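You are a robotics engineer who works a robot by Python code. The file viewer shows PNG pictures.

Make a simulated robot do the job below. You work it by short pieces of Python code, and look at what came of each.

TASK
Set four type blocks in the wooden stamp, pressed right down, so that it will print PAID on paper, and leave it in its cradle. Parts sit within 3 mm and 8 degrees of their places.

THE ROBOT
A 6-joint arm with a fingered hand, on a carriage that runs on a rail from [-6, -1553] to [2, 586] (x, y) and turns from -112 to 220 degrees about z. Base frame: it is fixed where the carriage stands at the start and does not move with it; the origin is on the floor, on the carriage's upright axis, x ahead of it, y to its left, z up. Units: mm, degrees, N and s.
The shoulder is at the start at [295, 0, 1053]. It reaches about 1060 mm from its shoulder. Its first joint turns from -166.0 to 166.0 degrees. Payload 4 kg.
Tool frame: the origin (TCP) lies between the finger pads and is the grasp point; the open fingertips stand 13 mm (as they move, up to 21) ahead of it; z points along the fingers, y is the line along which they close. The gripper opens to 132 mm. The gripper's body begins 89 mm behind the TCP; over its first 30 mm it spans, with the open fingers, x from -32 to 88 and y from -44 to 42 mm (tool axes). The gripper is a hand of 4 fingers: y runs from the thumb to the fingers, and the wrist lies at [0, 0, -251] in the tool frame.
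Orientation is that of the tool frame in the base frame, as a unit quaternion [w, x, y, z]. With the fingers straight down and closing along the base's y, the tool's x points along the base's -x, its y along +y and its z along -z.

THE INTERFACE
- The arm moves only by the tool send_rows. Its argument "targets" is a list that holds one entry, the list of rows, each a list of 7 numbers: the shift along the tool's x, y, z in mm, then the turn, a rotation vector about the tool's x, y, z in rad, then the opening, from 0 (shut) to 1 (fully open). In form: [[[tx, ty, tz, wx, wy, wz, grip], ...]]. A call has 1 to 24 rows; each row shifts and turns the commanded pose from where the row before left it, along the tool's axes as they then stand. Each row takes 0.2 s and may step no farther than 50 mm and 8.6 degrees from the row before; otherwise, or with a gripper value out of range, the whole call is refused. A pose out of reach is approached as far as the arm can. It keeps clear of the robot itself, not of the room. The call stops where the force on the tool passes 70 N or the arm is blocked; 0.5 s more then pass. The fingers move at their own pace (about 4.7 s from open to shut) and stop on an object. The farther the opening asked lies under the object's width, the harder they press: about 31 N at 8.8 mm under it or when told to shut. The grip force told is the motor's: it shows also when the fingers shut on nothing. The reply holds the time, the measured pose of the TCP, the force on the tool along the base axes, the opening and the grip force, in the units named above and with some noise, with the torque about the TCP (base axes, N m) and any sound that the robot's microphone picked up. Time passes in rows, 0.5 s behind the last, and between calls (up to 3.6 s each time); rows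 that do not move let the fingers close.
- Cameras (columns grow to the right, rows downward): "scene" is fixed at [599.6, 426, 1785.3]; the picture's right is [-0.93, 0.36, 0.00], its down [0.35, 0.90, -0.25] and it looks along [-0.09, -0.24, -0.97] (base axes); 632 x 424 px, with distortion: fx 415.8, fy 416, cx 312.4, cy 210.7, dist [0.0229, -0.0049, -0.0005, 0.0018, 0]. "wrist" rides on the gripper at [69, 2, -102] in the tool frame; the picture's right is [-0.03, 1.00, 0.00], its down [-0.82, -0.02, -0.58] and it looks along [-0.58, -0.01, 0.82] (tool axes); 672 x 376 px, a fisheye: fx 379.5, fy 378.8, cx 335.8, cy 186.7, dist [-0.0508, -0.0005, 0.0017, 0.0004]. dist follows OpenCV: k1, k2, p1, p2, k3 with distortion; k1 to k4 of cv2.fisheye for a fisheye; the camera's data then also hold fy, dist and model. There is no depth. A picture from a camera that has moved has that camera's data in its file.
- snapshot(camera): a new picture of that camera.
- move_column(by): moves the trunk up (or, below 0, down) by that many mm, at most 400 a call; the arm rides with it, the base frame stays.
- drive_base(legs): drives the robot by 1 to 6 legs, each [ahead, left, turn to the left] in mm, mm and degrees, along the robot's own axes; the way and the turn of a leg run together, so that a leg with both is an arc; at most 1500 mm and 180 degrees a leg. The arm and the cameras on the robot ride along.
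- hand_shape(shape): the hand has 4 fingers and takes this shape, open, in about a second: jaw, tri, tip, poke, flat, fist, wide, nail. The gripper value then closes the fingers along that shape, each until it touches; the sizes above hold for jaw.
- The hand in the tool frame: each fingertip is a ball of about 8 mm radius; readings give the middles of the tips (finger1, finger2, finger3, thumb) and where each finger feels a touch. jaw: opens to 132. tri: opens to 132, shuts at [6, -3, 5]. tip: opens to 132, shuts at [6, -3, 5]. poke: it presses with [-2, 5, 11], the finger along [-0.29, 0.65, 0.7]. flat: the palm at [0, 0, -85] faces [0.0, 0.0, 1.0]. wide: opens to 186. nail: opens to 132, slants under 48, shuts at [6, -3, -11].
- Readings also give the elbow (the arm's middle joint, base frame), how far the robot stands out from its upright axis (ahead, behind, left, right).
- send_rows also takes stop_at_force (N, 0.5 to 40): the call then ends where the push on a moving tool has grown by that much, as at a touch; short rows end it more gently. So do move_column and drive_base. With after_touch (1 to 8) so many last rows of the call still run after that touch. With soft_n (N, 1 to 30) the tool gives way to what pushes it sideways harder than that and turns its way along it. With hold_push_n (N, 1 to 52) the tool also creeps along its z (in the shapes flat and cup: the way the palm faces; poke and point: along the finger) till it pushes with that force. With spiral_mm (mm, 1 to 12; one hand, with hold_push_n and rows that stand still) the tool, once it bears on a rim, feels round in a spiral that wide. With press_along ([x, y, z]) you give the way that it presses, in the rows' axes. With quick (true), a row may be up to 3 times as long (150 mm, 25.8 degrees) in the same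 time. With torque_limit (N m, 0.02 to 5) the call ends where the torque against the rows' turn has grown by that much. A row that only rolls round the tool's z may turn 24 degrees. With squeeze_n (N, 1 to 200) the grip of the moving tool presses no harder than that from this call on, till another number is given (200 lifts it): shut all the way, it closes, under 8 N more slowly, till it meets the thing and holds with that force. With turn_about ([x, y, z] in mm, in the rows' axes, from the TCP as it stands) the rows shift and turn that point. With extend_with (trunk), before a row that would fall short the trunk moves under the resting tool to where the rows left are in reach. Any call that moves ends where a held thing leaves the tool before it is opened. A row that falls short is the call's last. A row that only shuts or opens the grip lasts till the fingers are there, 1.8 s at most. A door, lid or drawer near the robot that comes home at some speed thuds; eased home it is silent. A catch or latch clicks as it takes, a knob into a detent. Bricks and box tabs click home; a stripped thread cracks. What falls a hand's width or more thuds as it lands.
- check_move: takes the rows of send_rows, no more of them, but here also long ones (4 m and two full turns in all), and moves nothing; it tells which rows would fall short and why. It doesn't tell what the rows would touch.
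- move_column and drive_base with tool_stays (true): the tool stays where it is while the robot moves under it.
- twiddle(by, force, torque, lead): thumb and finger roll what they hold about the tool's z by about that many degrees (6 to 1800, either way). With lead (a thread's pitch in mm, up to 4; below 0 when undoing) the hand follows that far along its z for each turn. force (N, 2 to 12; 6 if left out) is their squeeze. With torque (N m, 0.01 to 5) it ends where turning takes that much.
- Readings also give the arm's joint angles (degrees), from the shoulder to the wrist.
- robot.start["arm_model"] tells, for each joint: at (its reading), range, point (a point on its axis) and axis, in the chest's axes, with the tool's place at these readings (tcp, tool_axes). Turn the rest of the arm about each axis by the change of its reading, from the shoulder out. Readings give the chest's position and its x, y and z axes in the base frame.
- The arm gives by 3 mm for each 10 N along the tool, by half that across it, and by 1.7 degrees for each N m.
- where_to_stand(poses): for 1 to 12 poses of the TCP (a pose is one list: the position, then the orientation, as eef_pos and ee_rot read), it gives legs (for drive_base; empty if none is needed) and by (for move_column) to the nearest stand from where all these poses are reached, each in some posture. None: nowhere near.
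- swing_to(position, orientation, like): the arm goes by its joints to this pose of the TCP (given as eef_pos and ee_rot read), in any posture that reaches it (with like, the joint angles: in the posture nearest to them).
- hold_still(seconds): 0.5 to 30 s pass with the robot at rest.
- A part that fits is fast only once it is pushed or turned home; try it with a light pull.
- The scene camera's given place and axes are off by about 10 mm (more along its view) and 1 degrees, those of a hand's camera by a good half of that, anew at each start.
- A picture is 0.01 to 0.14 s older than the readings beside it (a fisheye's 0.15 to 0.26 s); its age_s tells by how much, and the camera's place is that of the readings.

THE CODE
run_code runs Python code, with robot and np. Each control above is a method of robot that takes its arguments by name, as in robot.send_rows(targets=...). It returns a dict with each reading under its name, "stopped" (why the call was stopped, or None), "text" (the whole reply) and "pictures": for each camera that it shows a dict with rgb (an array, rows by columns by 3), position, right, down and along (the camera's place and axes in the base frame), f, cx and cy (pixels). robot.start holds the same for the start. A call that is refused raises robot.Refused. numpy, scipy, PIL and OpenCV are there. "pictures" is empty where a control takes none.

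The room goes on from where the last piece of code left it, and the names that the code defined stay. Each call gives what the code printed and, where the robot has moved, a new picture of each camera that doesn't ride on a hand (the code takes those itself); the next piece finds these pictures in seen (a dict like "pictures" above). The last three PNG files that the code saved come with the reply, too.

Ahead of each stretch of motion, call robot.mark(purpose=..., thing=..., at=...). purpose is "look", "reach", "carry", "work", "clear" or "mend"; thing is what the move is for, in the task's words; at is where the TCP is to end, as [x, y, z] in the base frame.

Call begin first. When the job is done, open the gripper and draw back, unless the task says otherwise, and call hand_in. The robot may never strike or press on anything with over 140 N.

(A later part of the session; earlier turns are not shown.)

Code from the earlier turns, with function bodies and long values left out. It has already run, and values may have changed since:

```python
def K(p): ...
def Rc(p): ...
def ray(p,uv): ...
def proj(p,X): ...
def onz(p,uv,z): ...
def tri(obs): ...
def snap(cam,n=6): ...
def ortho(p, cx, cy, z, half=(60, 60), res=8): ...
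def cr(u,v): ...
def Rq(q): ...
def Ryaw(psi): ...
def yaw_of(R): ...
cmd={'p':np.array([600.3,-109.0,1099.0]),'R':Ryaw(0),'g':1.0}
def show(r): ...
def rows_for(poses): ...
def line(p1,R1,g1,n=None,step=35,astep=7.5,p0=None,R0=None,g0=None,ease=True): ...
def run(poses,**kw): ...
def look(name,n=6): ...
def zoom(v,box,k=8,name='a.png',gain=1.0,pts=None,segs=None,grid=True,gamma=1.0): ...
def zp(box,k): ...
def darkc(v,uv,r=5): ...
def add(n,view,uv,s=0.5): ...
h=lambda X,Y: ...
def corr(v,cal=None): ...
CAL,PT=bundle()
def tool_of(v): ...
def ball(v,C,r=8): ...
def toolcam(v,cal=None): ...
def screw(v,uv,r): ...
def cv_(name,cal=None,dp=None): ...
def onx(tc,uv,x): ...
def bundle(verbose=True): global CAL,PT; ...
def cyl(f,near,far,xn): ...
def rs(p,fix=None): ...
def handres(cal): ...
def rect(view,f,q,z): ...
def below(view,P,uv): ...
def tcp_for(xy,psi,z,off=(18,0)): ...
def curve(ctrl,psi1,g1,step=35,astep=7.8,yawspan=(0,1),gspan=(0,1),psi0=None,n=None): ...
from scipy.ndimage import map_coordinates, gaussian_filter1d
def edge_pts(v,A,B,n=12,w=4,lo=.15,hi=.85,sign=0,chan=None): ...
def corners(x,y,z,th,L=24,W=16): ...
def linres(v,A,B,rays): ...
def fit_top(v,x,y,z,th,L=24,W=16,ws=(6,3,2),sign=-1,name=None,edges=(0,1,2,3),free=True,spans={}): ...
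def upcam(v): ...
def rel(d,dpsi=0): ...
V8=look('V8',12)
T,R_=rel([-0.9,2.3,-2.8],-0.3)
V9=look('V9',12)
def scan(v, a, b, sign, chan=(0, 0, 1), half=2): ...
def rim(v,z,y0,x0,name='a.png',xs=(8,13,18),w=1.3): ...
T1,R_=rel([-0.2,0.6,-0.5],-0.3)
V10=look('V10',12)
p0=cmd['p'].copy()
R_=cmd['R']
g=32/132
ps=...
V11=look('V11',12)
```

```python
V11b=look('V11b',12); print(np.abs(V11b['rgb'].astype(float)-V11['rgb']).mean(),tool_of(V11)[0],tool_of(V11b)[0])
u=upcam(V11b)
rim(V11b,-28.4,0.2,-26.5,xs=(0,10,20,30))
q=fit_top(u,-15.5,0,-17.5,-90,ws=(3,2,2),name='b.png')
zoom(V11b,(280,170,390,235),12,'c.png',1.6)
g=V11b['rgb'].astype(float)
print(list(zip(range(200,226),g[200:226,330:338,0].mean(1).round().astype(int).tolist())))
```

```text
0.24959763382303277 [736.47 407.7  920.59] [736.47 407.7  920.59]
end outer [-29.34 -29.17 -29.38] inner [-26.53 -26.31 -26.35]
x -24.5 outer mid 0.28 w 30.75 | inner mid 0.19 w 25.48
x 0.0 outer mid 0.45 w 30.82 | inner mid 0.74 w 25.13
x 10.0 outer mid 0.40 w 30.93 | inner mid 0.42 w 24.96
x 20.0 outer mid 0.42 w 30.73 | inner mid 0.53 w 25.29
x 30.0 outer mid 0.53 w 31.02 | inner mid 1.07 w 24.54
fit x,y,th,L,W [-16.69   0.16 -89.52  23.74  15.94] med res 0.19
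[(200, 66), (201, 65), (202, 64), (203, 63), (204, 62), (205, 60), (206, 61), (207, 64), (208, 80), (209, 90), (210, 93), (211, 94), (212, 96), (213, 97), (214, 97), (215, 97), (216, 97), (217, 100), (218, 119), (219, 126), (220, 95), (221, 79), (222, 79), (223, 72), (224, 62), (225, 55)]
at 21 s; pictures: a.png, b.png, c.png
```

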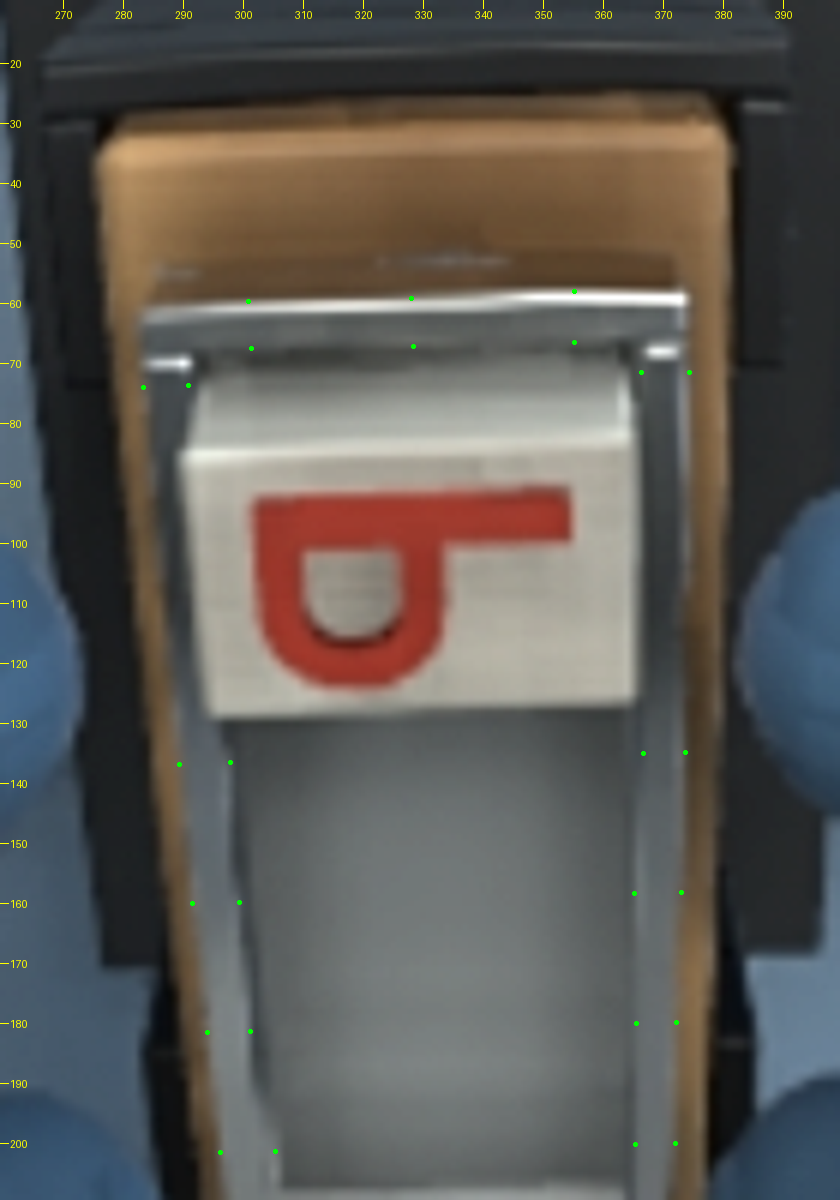

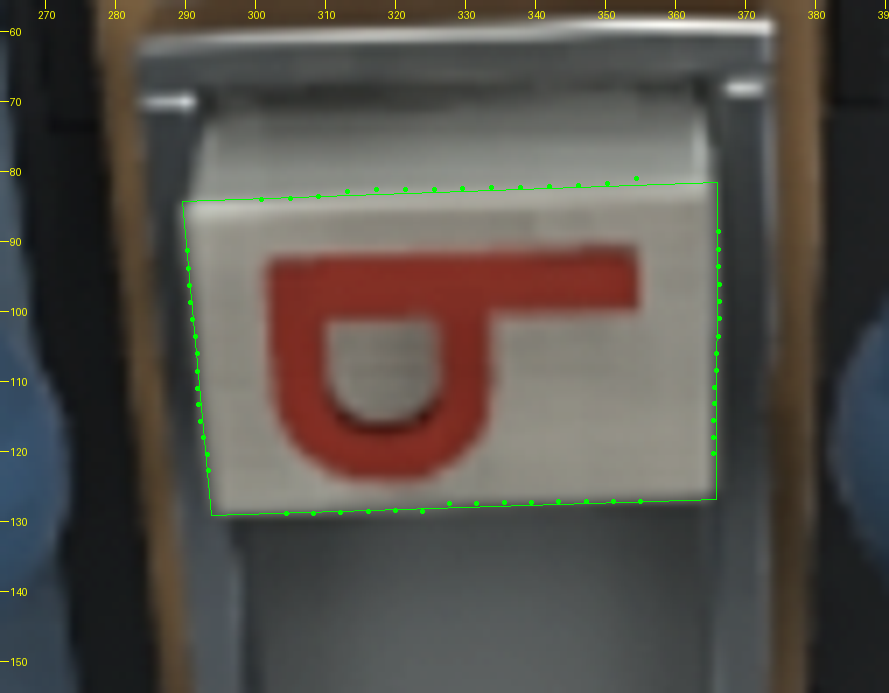

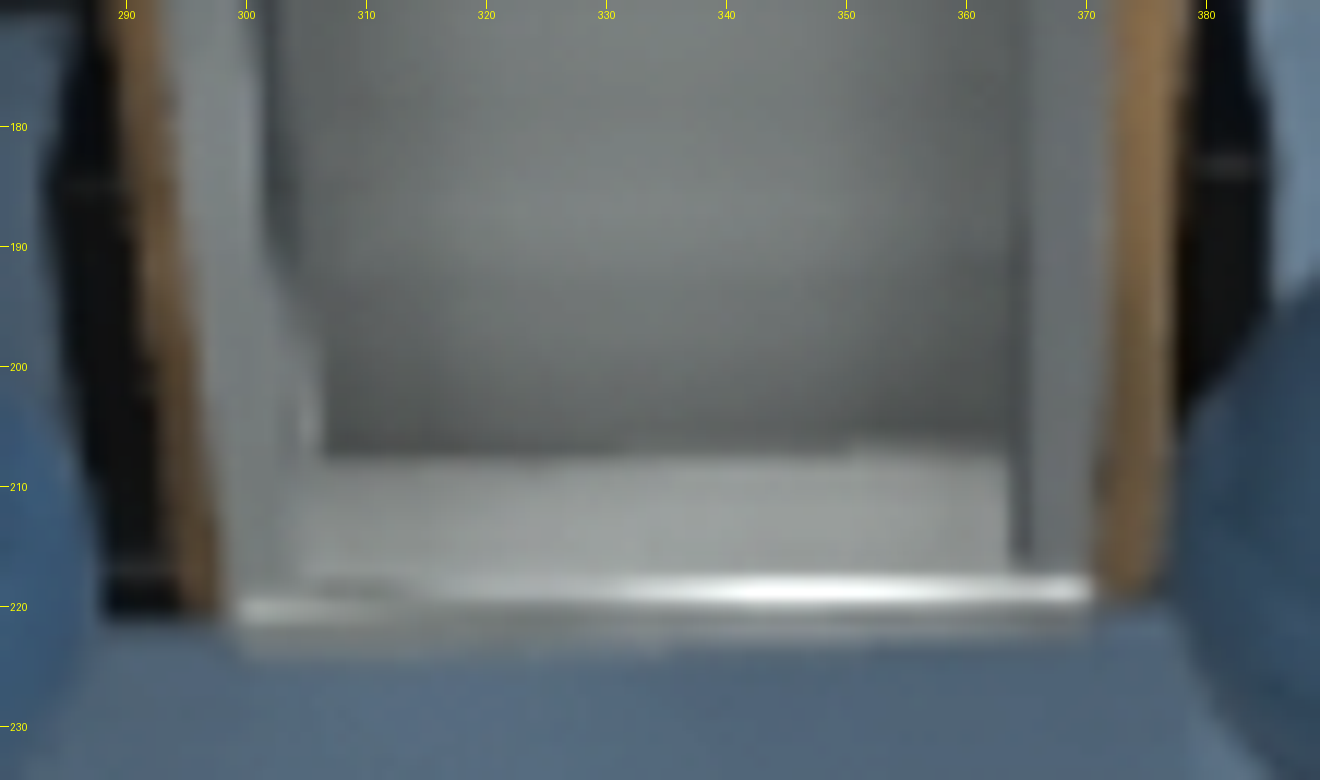

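```python
zr=-28.4
a_=onz(u,(334,218.2),zr); b_=onz(u,(334,223.6),zr); print('far inner',a_,'outer',b_)
print('floor',onx(u,(334,207.8),b_[0]-2.9))
for z in(-17.5,-18,-18.4,-19): fit_top(u,-16.5,0.1,z,-90,ws=(2,2))
v=cv_('V11b'); print('A in V11',proj(v,PT['A']))
```

```text
far inner [ 39.28   0.23 -28.4 ] outer [ 42.33   0.15 -28.4 ]
floor [ 39.43   0.21 -35.61]
fit x,y,th,L,W [-16.68   0.16 -89.48  23.74  15.94] med res 0.19
fit x,y,th,L,W [-16.47   0.14 -89.51  23.85  16.01] med res 0.20
fit x,y,th,L,W [-16.3    0.13 -89.5   23.93  16.07] med res 0.18
fit x,y,th,L,W [-16.04   0.11 -89.46  24.05  16.15] med res 0.18
A in V11 [[606.51 -37.01]]
at 21 s; pictures: none, as the robot has not moved
```

```python
T=tcp_for(PT['A'][:2],-39.2,838)
ps=curve([cmd['p']+[-30,-10,25],T+[25,15,85],T],-39.2,36/132,yawspan=(.04,.96),astep=8.2,gspan=(.3,.32))
print(len(ps))
robot.mark(purpose='reach',thing='type block A',at=[float(T[0]),float(T[1]),818])
r=run(ps+[ps[-1]]*2)
V12=look('V12',12); print(T,tool_of(V12)[0])
q=fit_top(upcam(V12),-18,0,-20.5,-90,name='a.png')
```

```text
18
{'stopped': None, 'time_s': 25.6, 'eef_pos': [583.0, 311.3, 837.2], 'ee_rot': [0.0, 0.335, 0.942, 0.001], 'contact_force': [-0.2, 0.5, -0.1], 'mean force': [0.1, 0.13, 0.01], 'torque': [0.0, 0.02, 0.02], 'width': 36.4, 'gripper_force': 0.1, 'shape': 'tip', 'fingertips': [[18.1, 26.1, 5.0], [-17.6, 25.3, 4.3], [-18.5, -26.7, 5.2], [18.1, -25.9, 4.9]], 'joint angles': [-47.3, 27.1, 0.0, 127.9, 0.1, 24.9, -3.6], "joints allow a turn about the tool's z of": [170.0, -170.0]} yaw -39.15
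[582.15 312.07 838.  ] [583.16 312.35 837.42]
fit x,y,th,L,W [-15.85  -2.7  -89.36  23.97  16.03] med res 0.21
at 26 s; pictures: scene, w.png, a.png
```

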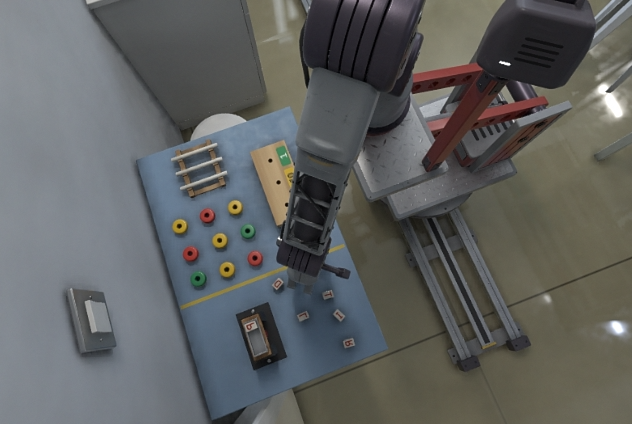

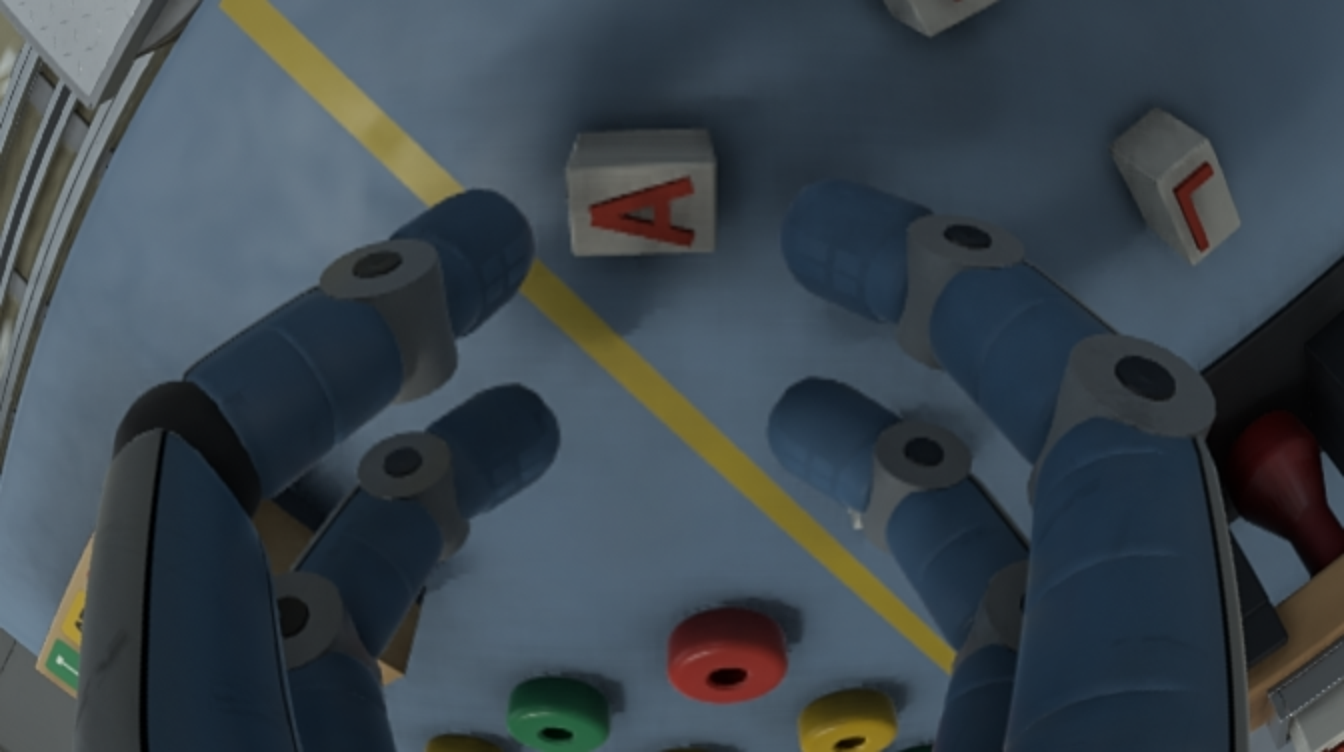

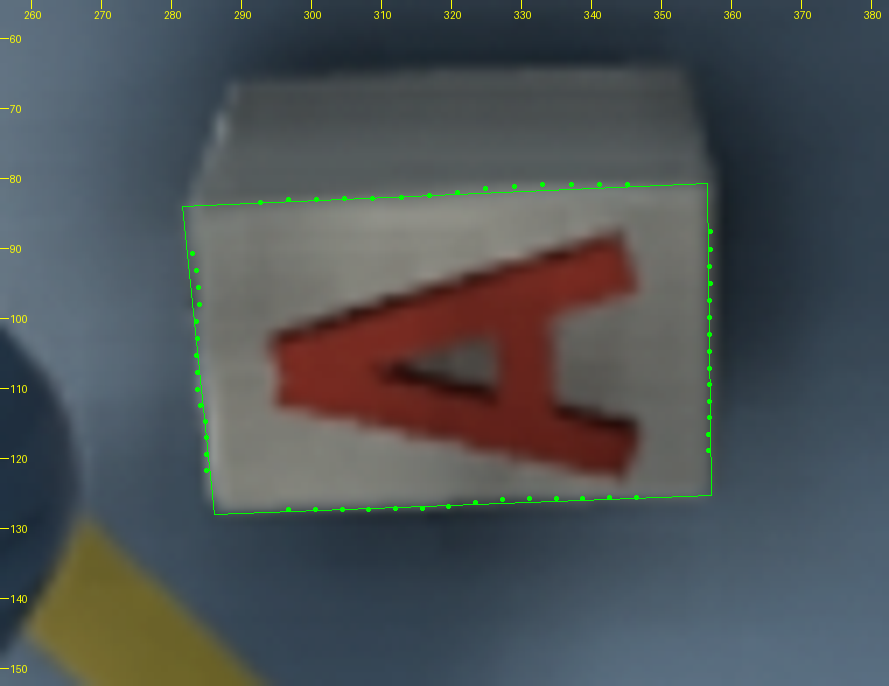

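```python
def grasp(q,ztop,name):
    T,R_=rel([q[0]+18,q[1],ztop-0.2],q[2]+90); p0=cmd['p'].copy(); g=cmd['g']
    ps=[(np.array([*(p0[:2]+(T[:2]-p0[:2])*a),p0[2]+(T[2]-p0[2])*b]),R_,g) for a,b in((.5,.25),(.9,.6),(1,.88),(1,1))]
    ps+=[(T,R_,w/132) for w in(32,28,24,20,16,0)]
    r=run(ps,squeeze_n=12); v=look(name,8)
    return fit_top(upcam(v),-17.7,0,0.5,-90,name='a.png')
q=grasp(q,-20.3,'V13')
```

```text
{'stopped': None, 'time_s': 28.3, 'eef_pos': [583.4, 307.7, 816.9], 'ee_rot': [0.0, 0.331, 0.944, 0.001], 'contact_force': [1.1, 0.1, 0.7], 'mean force': [0.22, 0.09, 0.22], 'torque': [0.0, -0.01, -0.01], 'width': 19.6, 'gripper_force': 12.0, 'shape': 'tip', 'fingertips': [[17.2, 16.8, 4.7], [-17.7, 5.5, 1.1], [-18.3, -7.0, 1.4], [18.1, -18.8, 5.3]], 'touch': [[17.7, 10.9, 3.3], None, None, [17.7, -13.1, 4.5]], 'joint angles': [-46.9, 29.5, 0.0, 128.6, 0.1, 21.8, -4.6], "joints allow a turn about the tool's z of": [170.0, -170.0]} yaw -38.64
fit x,y,th,L,W [-18.62  -0.81 -91.2   23.88  16.12] med res 0.10
at 28 s; pictures: scene, w.png, a.png
```

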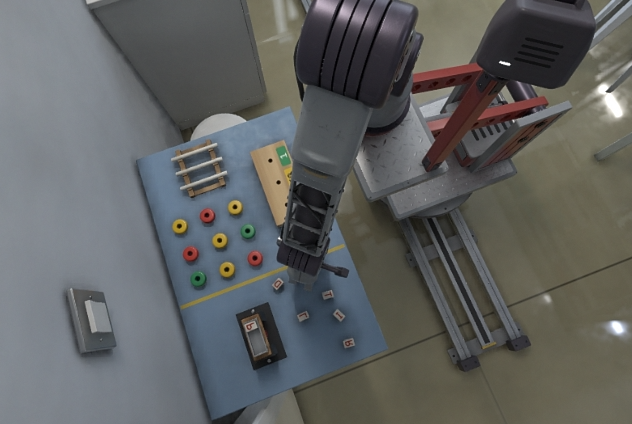

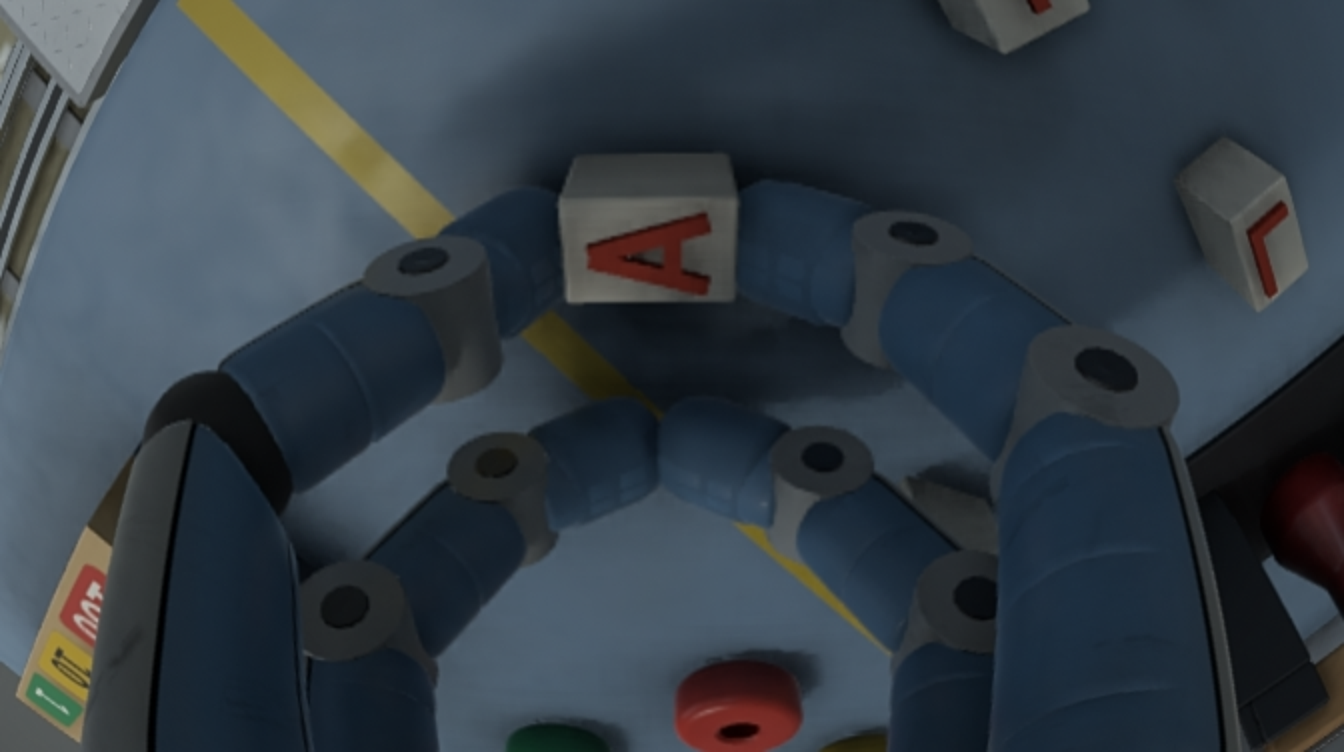

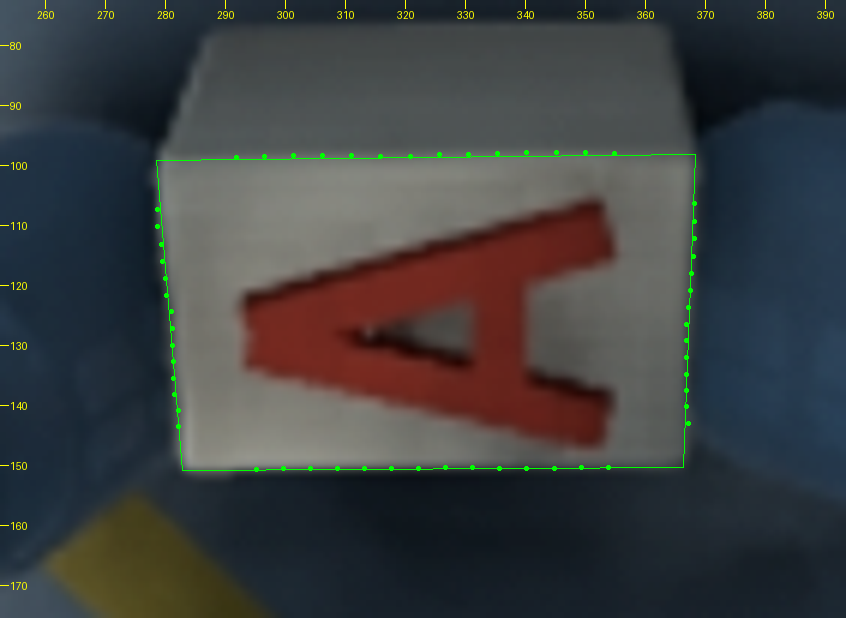

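```python
O=np.array([735.2,382.3]); SD=89.55
def slot_pose(s,q,z):
    d=np.array([np.cos(np.radians(SD)),np.sin(np.radians(SD))]); psi=SD-(q[2]+90)
    return tcp_for(O+d*s,psi,z,off=(-q[0],q[1])),psi
T,psi=slot_pose(30,q,912)
ps=curve([cmd['p']+[0,0,115],[660,410,965],T+[0,6,45],T],psi,0,yawspan=(.06,.92),step=32,astep=8.2)
for p_ in ps: print(p_[0],round(yaw_of(p_[1]),1))
robot.mark(purpose='carry',thing='type block A',at=[float(T[0]),float(T[1]-5),902])
r=run(ps+[ps[-1]]*2)
V14=look('V14',12); print(T,tool_of(V14)[0])
q=fit_top(upcam(V14),-18.6,-0.8,0.3,-91,ws=(4,3,2))
zoom(V14,(260,0,400,200),6,'a.png',1.6)
```

```text
[582.65 309.3  830.87] -38.6
[585.18 312.44 851.84] -32.4
[589.43 317.56 869.32] -24.4
[594.66 323.65 883.39] -16.5
[600.58 330.3  895.07] -8.5
[607.02 337.3  904.93] -0.6
[613.88 344.51 913.36] 7.4
[621.13 351.87 920.63] 15.3
[628.77 359.37 926.92] 23.3
[636.84 366.99 932.35] 31.2
[645.41 374.77 936.99] 39.2
[654.57 382.73 940.86] 47.1
[664.47 390.91 943.91] 55.1
[675.34 399.38 946.  ] 63.0
[687.52 408.2  946.78] 71.0
[701.53 417.35 945.42] 78.9
[717.94 426.41 939.47] 86.9
[731.95 431.53 924.36] 90.7
[734.39 430.91 912.  ] 90.7
{'stopped': None, 'time_s': 32.6, 'eef_pos': [735.4, 429.5, 912.3], 'ee_rot': [0.001, 0.711, -0.704, 0.0], 'contact_force': [0.2, -0.3, -0.3], 'mean force': [0.12, 0.28, 0.02], 'torque': [0.01, -0.01, -0.01], 'width': 19.3, 'gripper_force': 12.0, 'shape': 'tip', 'fingertips': [[18.0, 16.1, 4.0], [-17.7, 5.5, 1.1], [-18.3, -7.0, 1.4], [18.1, -18.8, 5.3]], 'touch': [[18.7, 11.0, 4.1], None, None, [18.1, -12.7, 5.6]], 'joint angles': [-44.3, 38.3, 0.0, 89.4, 0.1, 52.4, -136.3], "joints allow a turn about the tool's z of": [300.0, -30.0]} yaw 90.57
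[734.39 430.91 912.  ] [735.46 430.59 911.85]
fit x,y,th,L,W [-18.87  -0.48 -89.76  23.8   16.03] med res 0.12
at 33 s; pictures: scene, w.png, a.png
```

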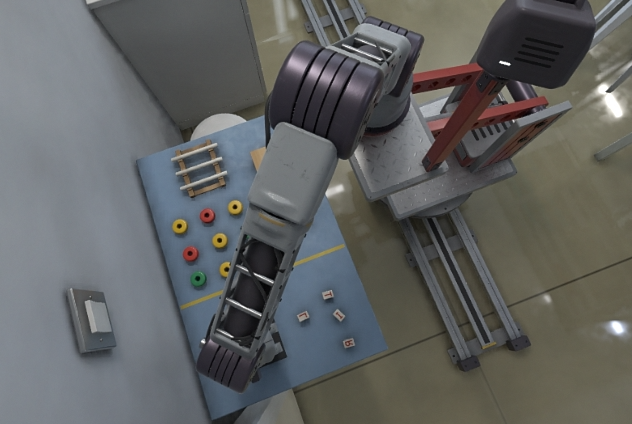

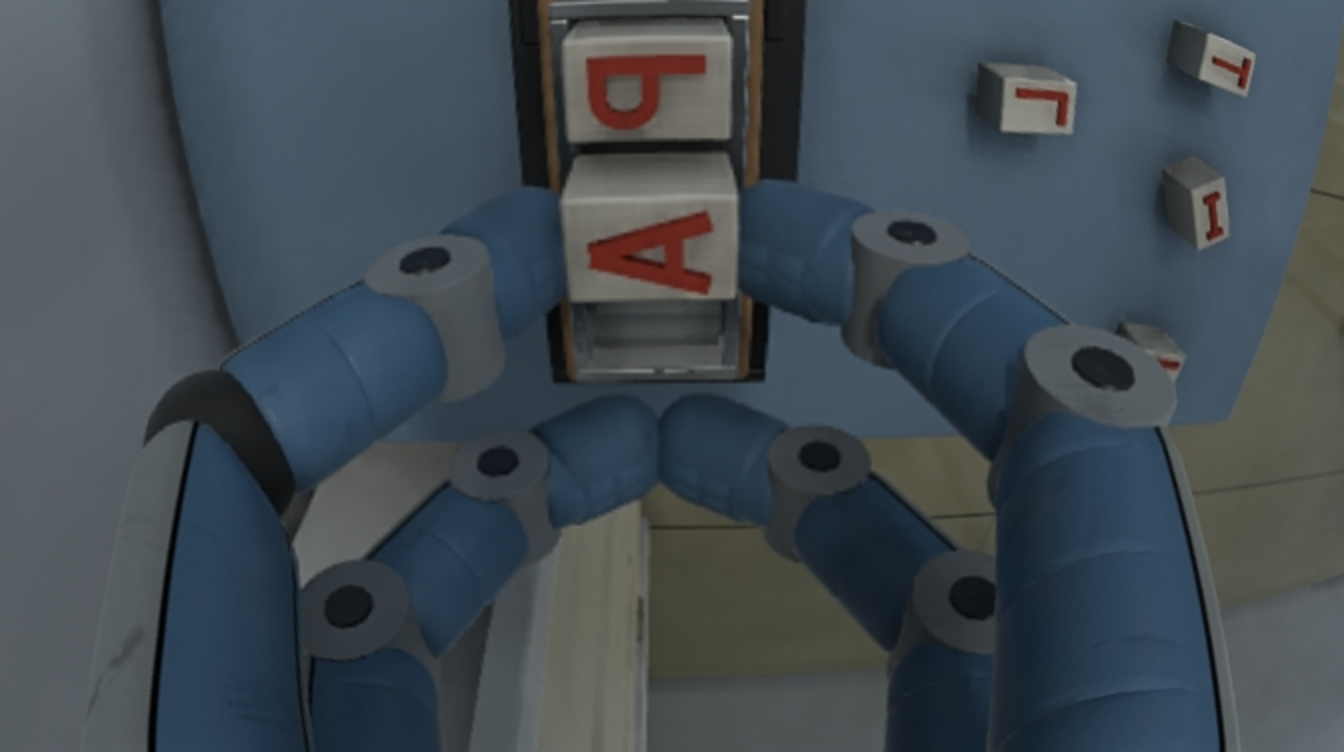

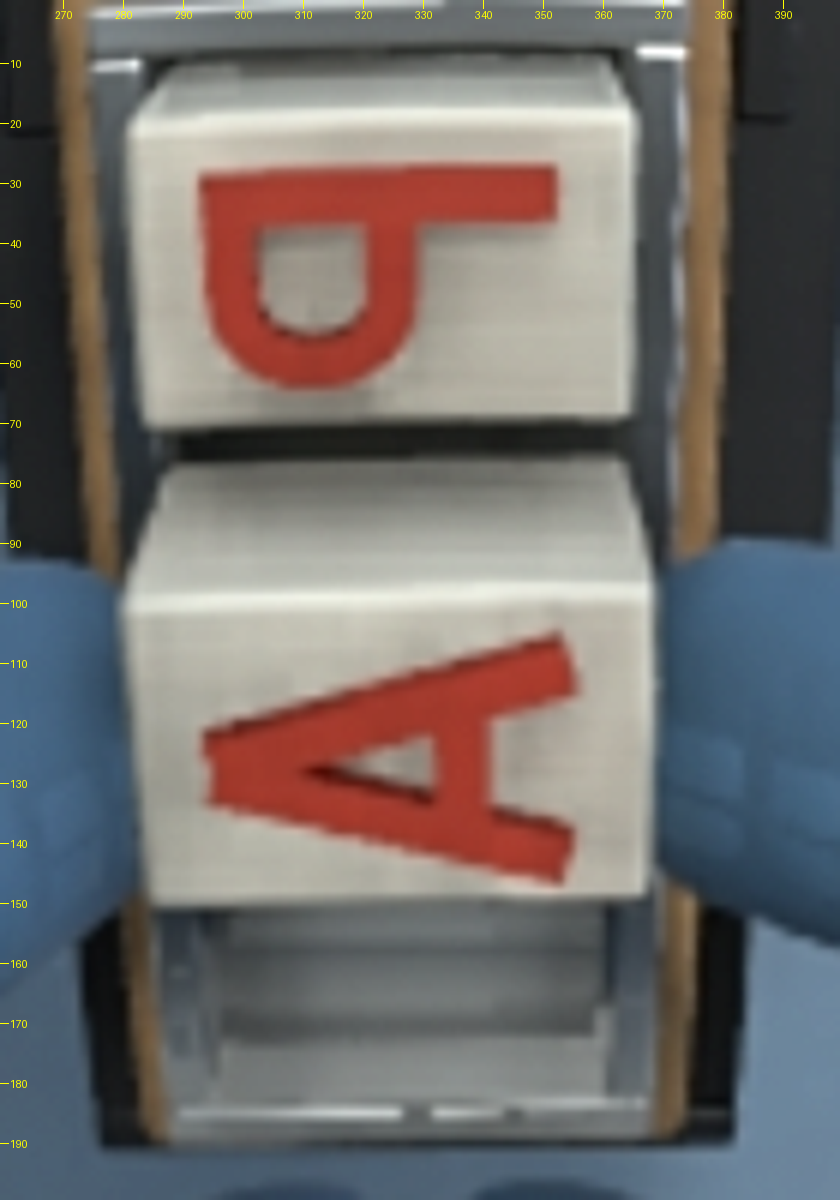

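```python
def rim2(v,z,xs,y0=0,w=2.2,name='a.png',box=(260,0,400,200)):
    u=upcam(v)
    for it in range(2):
        P=lambda x,y:proj(u,[x,y,z])[0]; pts=[]; M=[]
        def e(a,b): p=scan(v,P(*a),P(*b),1,(-1,0,1)); pts.append(p); return onz(u,p,z)
        for x in xs:
            yy=y0 if it==0 else np.polyval(co,x); ww=w if it==0 else 1.0
            l=e((x,yy-15.4-ww),(x,yy-15.4+ww))[1]; r_=e((x,yy+15.4+ww),(x,yy+15.4-ww))[1]; M.append((x,(l+r_)/2,r_-l))
        M=np.array(M); co=np.polyfit(M[:,0],M[:,1],1); H=u['position'][2]; z=H-(H-z)*30.8/np.median(M[:,2])
    print(M.T); print('rim z %.2f  Y at pinch %.2f  dir %.2f'%(z,np.polyval(co,-18),np.degrees(co[0])))
    zoom(v,box,6,name,1.6,pts=pts)
    return z,np.polyval(co,-18),np.degrees(co[0])
zr,yr,dr=rim2(V14,-22,(-46,-42,-38,-34,-30,-26,4,8,12,16),-1)
u=upcam(V14)
print('near inner',onz(u,(325,7.7),zr),'far outer',onz(u,(328,189.4),zr),'foot',onz(u,(287,77.3),-17.8),onz(u,(363.6,75.5),-17.8))
qq=fit_top(u,-38,-.7,zr+10.3,-90,ws=(4,3,2))
```

```text
[[-46.   -42.   -38.   -34.   -30.   -26.     4.     8.    12.    16.  ]
 [ -0.43  -0.44  -0.49  -0.59  -0.56  -0.76  -1.14  -1.36  -1.35  -1.44]
 [ 30.59  30.76  30.77  30.82  30.92  30.64  30.77  30.88  30.78  30.94]]
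rim z -23.26  Y at pinch -0.85  dir -0.97
near inner [-47.83  -0.05 -23.26] far outer [ 20.41  -1.5  -23.26] foot [-26.85 -12.43 -17.8 ] [-26.68  11.25 -17.8 ]
fit x,y,th,L,W [-38.45  -0.58 -90.61  23.98  16.  ] med res 0.18
at 33 s; pictures: a.png
```

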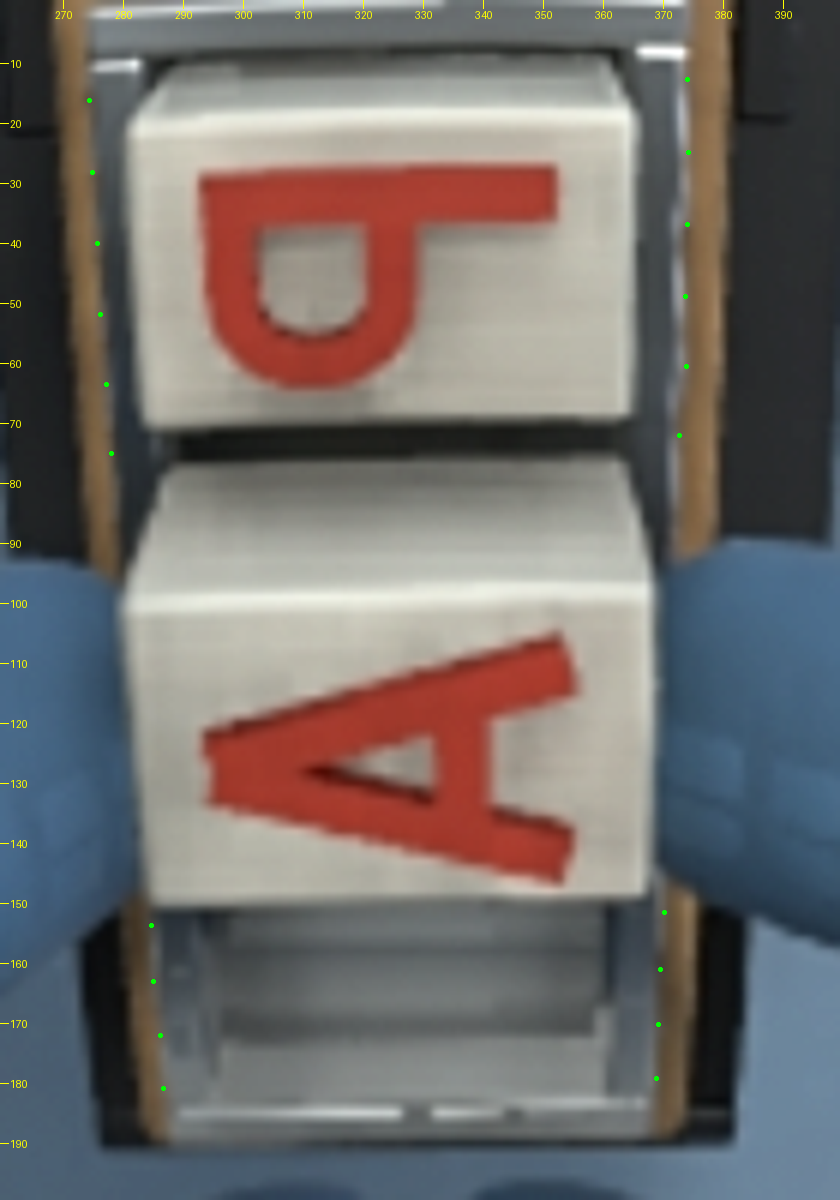

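```python
def path(ds,dy,dpsi,g=0): return [(*rel([dx,dy,dz],dpsi),g) for dx,dz in ds]
ps=path([(-.8,-2.2),(-1.4,-4.2),(-1.8,-5.7),(-2,-7.2),(-2.4,-8.7),(-3.4,-9),(-4.4,-9),(-5.2,-9),(-5.2,-9)],-0.27,-1.2)
r=run(ps,stop_at_force=5)
V15=look('V15',12); print(cmd['p'],tool_of(V15)[0])
zr,yr,dr=rim2(V15,-14,(-41,-38,-34,-30,-27,4,8,12,16,20),-0.5)
u=upcam(V15)
q=fit_top(u,-18.8,-0.5,0,-90,ws=(4,3,2)); qq=fit_top(u,-34.8,-.5,zr+10.3,-90,ws=(4,3,2))
```

```text
{'stopped': None, 'time_s': 34.7, 'eef_pos': [735.6, 424.5, 903.1], 'ee_rot': [-0.001, -0.705, 0.709, 0.001], 'contact_force': [0.4, 1.0, 0.0], 'torque': [0.01, 0.0, -0.03], 'width': 19.1, 'gripper_force': 12.0, 'shape': 'tip', 'fingertips': [[18.0, 16.1, 4.0], [-17.7, 5.5, 1.1], [-18.3, -7.0, 1.4], [18.1, -18.8, 5.3]], 'touch': [[18.3, 11.2, 4.4], None, None, [17.6, -13.6, 5.5]], 'joint angles': [-44.0, 38.5, 0.0, 90.5, 0.0, 51.0, -135.6], "joints allow a turn about the tool's z of": [300.0, -30.0]} yaw 89.68
[735.1  425.72 903.  ] [735.82 426.27 902.95]
[[-41.   -38.   -34.   -30.   -27.     4.     8.    12.    16.    20.  ]
 [ -1.04  -1.05  -1.05  -0.99  -1.12  -1.11  -1.07  -1.04  -1.03  -0.89]
 [ 30.82  30.77  30.87  30.9   30.73  30.68  30.71  30.75  30.78  31.33]]
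rim z -13.60  Y at pinch -1.04  dir 0.04
fit x,y,th,L,W [-18.46  -0.53 -90.5   23.94  16.13] med res 0.10
fit x,y,th,L,W [-34.92  -0.94 -89.57  24.24  15.76] med res 0.19
at 35 s; pictures: scene, w.png, a.png
```

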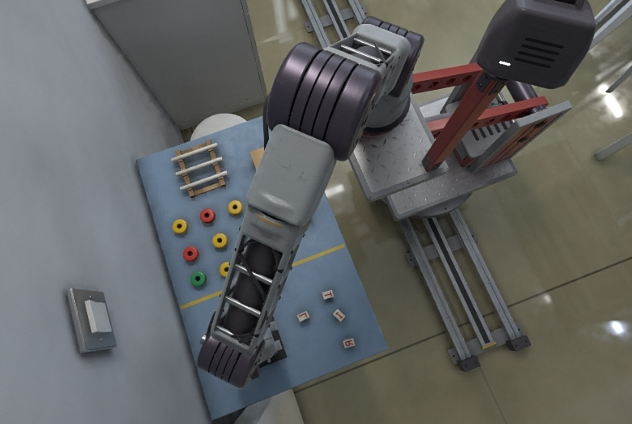

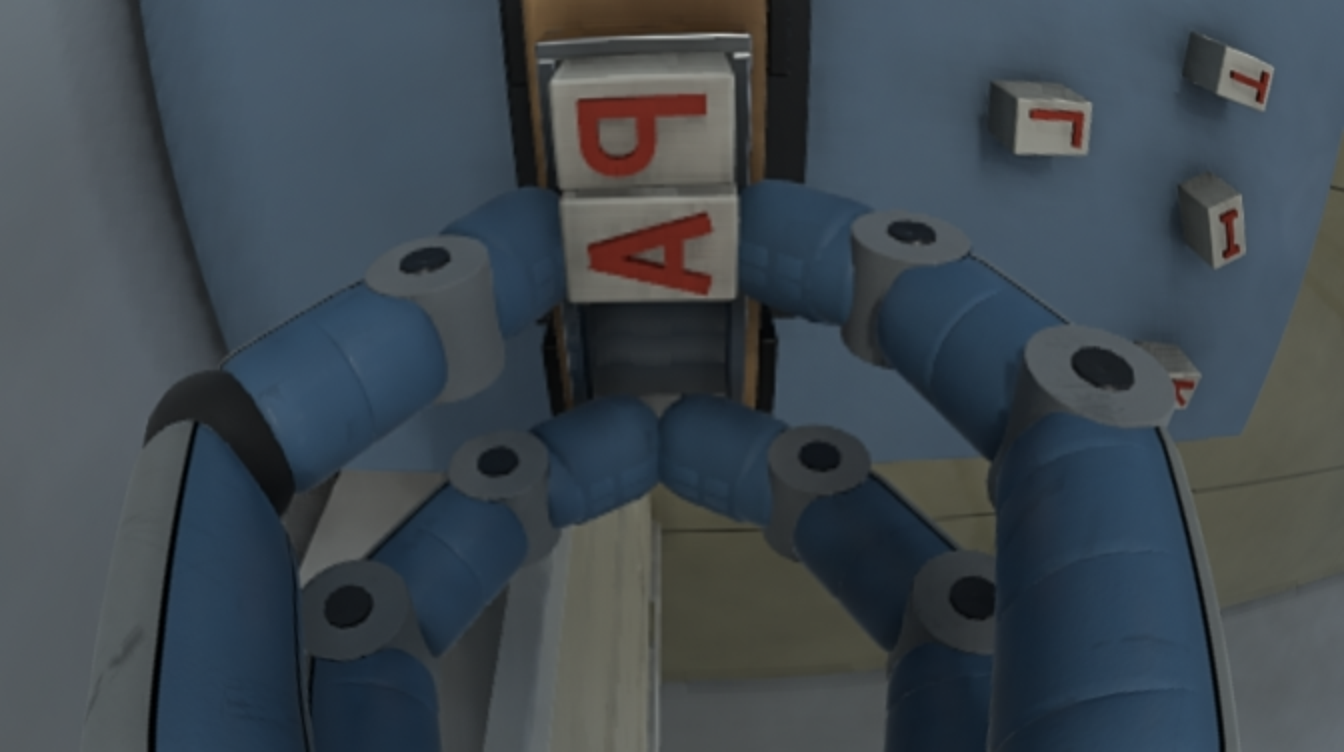

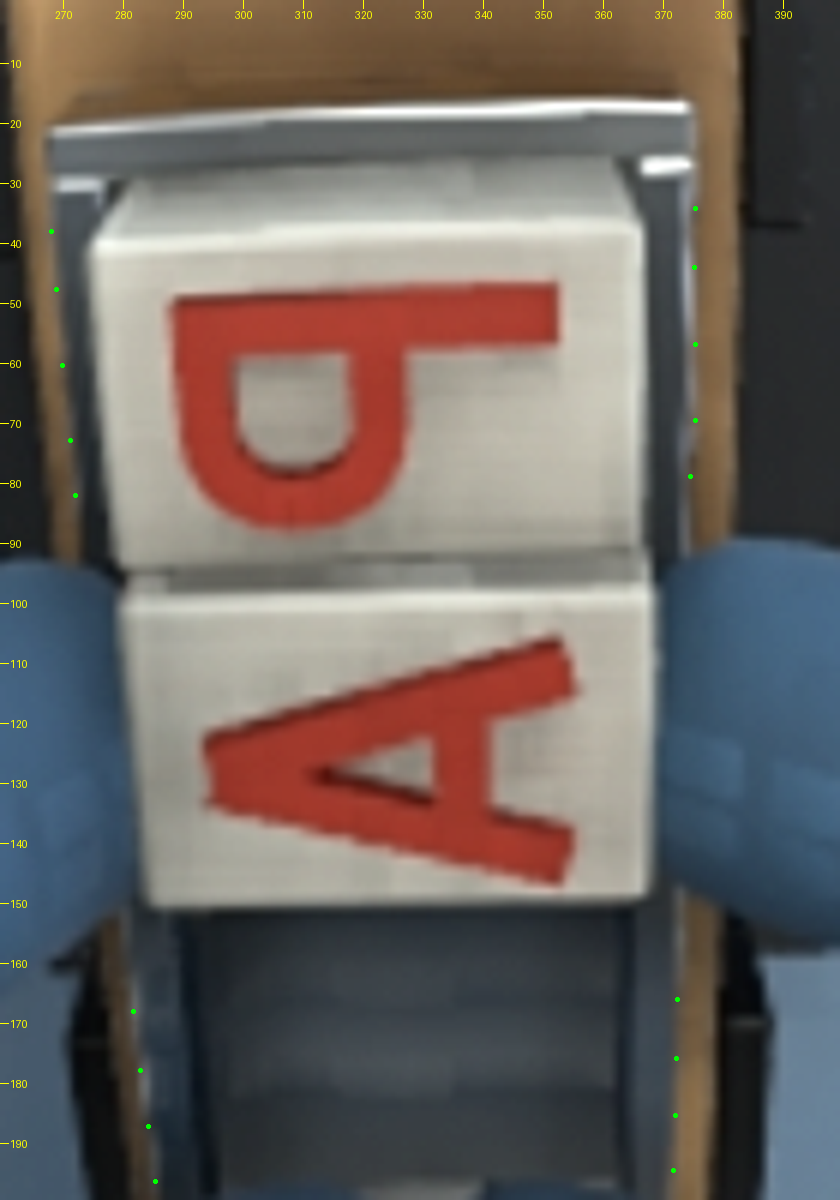

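```python
def release_rows(g=32/132):
    p0=cmd['p'].copy(); R_=cmd['R']
    return [(p0,R_,26/132),(p0,R_,g),(p0+[0,0,1],R_,g),(p0+[0,0,7],R_,g),(p0+[0,0,18],R_,g)]
def chain(ps,*a,**k):
    old=dict(cmd); cmd['p'],cmd['R'],cmd['g']=ps[-1]; out=curve(*a,**k); cmd.update(old); return ps+out
ps=release_rows()
robot.mark(purpose='clear',thing='type block A',at=[float(x) for x in ps[-1][0]])
r=run(ps)
V16=look('V16',8); zoom(V16,(260,0,400,200),5,'b.png',1.6)
T=tcp_for((555.5,437.3),25.8,838)
ps=curve([cmd['p']+[-30,0,25],T+[25,0,85],T],25.8,32/132,yawspan=(.04,.96),astep=8.2)
robot.mark(purpose='reach',thing='type block I',at=[float(T[0]),float(T[1]),818])
r=run(ps+[ps[-1]]*2)
V17=look('V17',12); print(T,tool_of(V17)[0])
q=fit_top(upcam(V17),-18,0,-20.3,-90,name='a.png')
```

```text
{'stopped': None, 'time_s': 36.9, 'eef_pos': [737.0, 423.8, 921.6], 'ee_rot': [0.0, -0.705, 0.709, 0.0], 'contact_force': [0.4, 0.2, -0.1], 'torque': [0.01, 0.0, 0.0], 'width': 33.2, 'gripper_force': 0.1, 'shape': 'tip', 'fingertips': [[18.3, 22.6, 4.9], [-18.0, 24.1, 5.3], [-18.3, -24.1, 5.3], [18.6, -23.4, 4.6]], 'joint angles': [-43.9, 37.2, 0.0, 89.7, 0.0, 53.1, -135.7], "joints allow a turn about the tool's z of": [300.0, -30.0]} yaw 89.68
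{'stopped': None, 'time_s': 39.4, 'eef_pos': [571.5, 446.6, 837.3], 'ee_rot': [-0.001, -0.225, 0.974, 0.0], 'contact_force': [0.8, -0.2, 0.2], 'mean force': [-0.21, 0.04, -0.26], 'torque': [0.03, 0.01, 0.0], 'width': 33.3, 'gripper_force': 0.1, 'shape': 'tip', 'fingertips': [[18.3, 22.6, 4.9], [-18.0, 24.1, 5.3], [-18.3, -24.1, 5.3], [18.6, -23.4, 4.6]], 'joint angles': [-58.1, 35.6, 0.0, 109.8, 0.0, 34.7, -57.9], "joints allow a turn about the tool's z of": [230.0, -110.0]} yaw 26.02
[571.71 445.13 838.  ] [570.33 446.63 837.26]
fit x,y,th,L,W [-17.93  -1.35 -89.73  23.91  15.98] med res 0.11
at 39 s; pictures: scene, b.png, w.png, a.png
```

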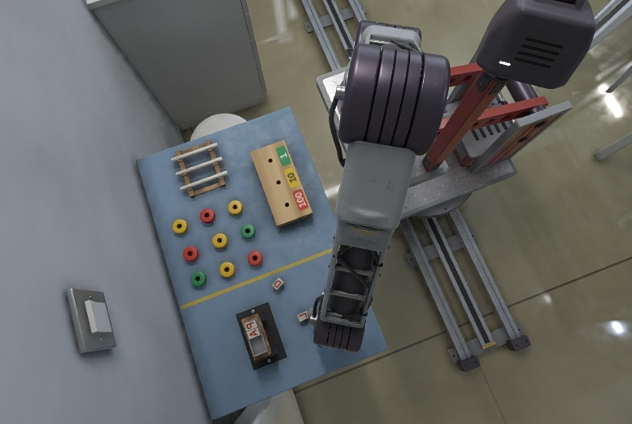

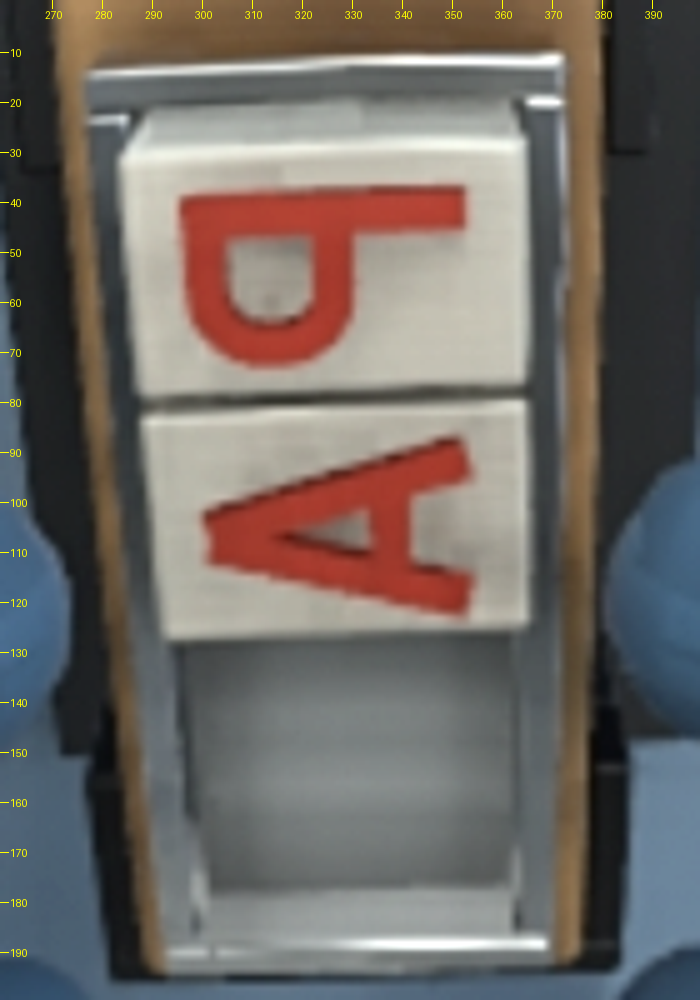

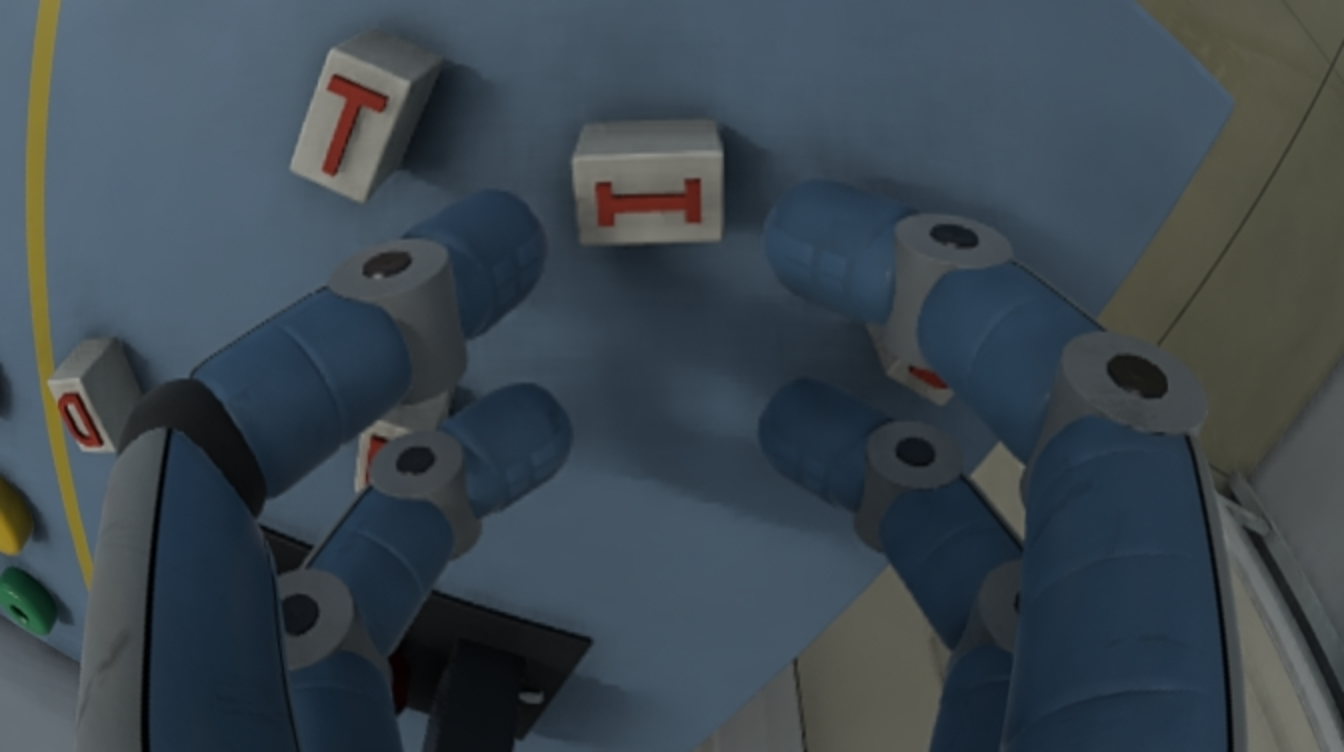

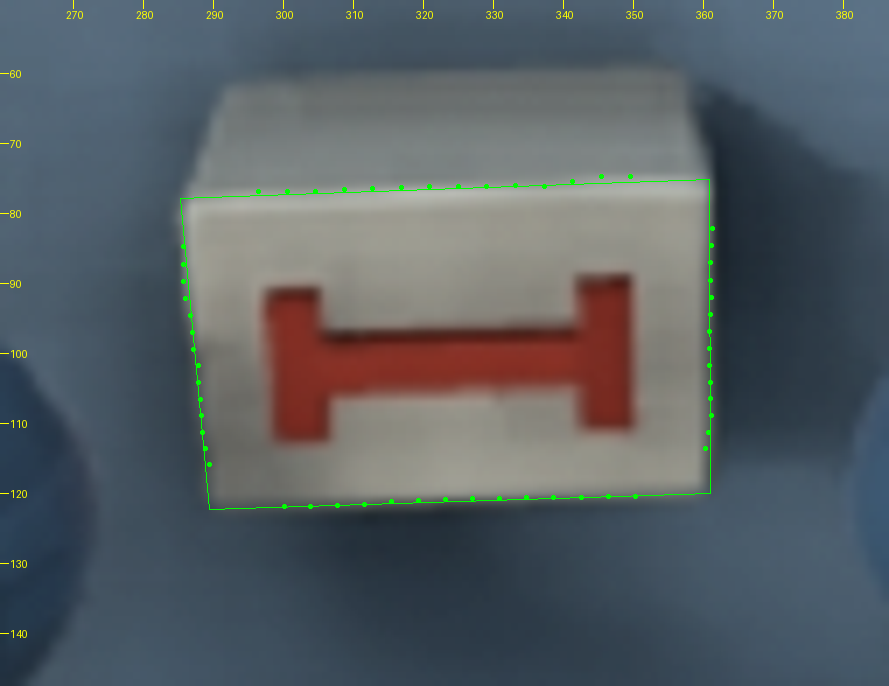

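```python
q=grasp(q,-20.3,'V18')
```

```text
{'stopped': None, 'time_s': 42.0, 'eef_pos': [571.7, 444.0, 818.2], 'ee_rot': [-0.001, -0.225, 0.974, 0.0], 'contact_force': [0.4, 0.0, 0.1], 'mean force': [0.15, 0.26, 0.02], 'torque': [-0.01, -0.01, 0.02], 'width': 21.7, 'gripper_force': 12.5, 'shape': 'tip', 'fingertips': [[18.4, 15.8, 4.0], [-18.5, 5.4, -0.5], [-18.0, -5.4, 0.2], [18.2, -18.1, 4.3]], 'touch': [[18.5, 10.8, 4.0], None, None, [18.2, -12.8, 3.7]], 'joint angles': [-57.9, 37.5, 0.0, 110.4, 0.1, 32.2, -58.2], "joints allow a turn about the tool's z of": [230.0, -110.0]} yaw 26.02
fit x,y,th,L,W [-17.76  -1.   -89.91  23.79  15.96] med res 0.12
at 42 s; pictures: scene, w.png, a.png
```

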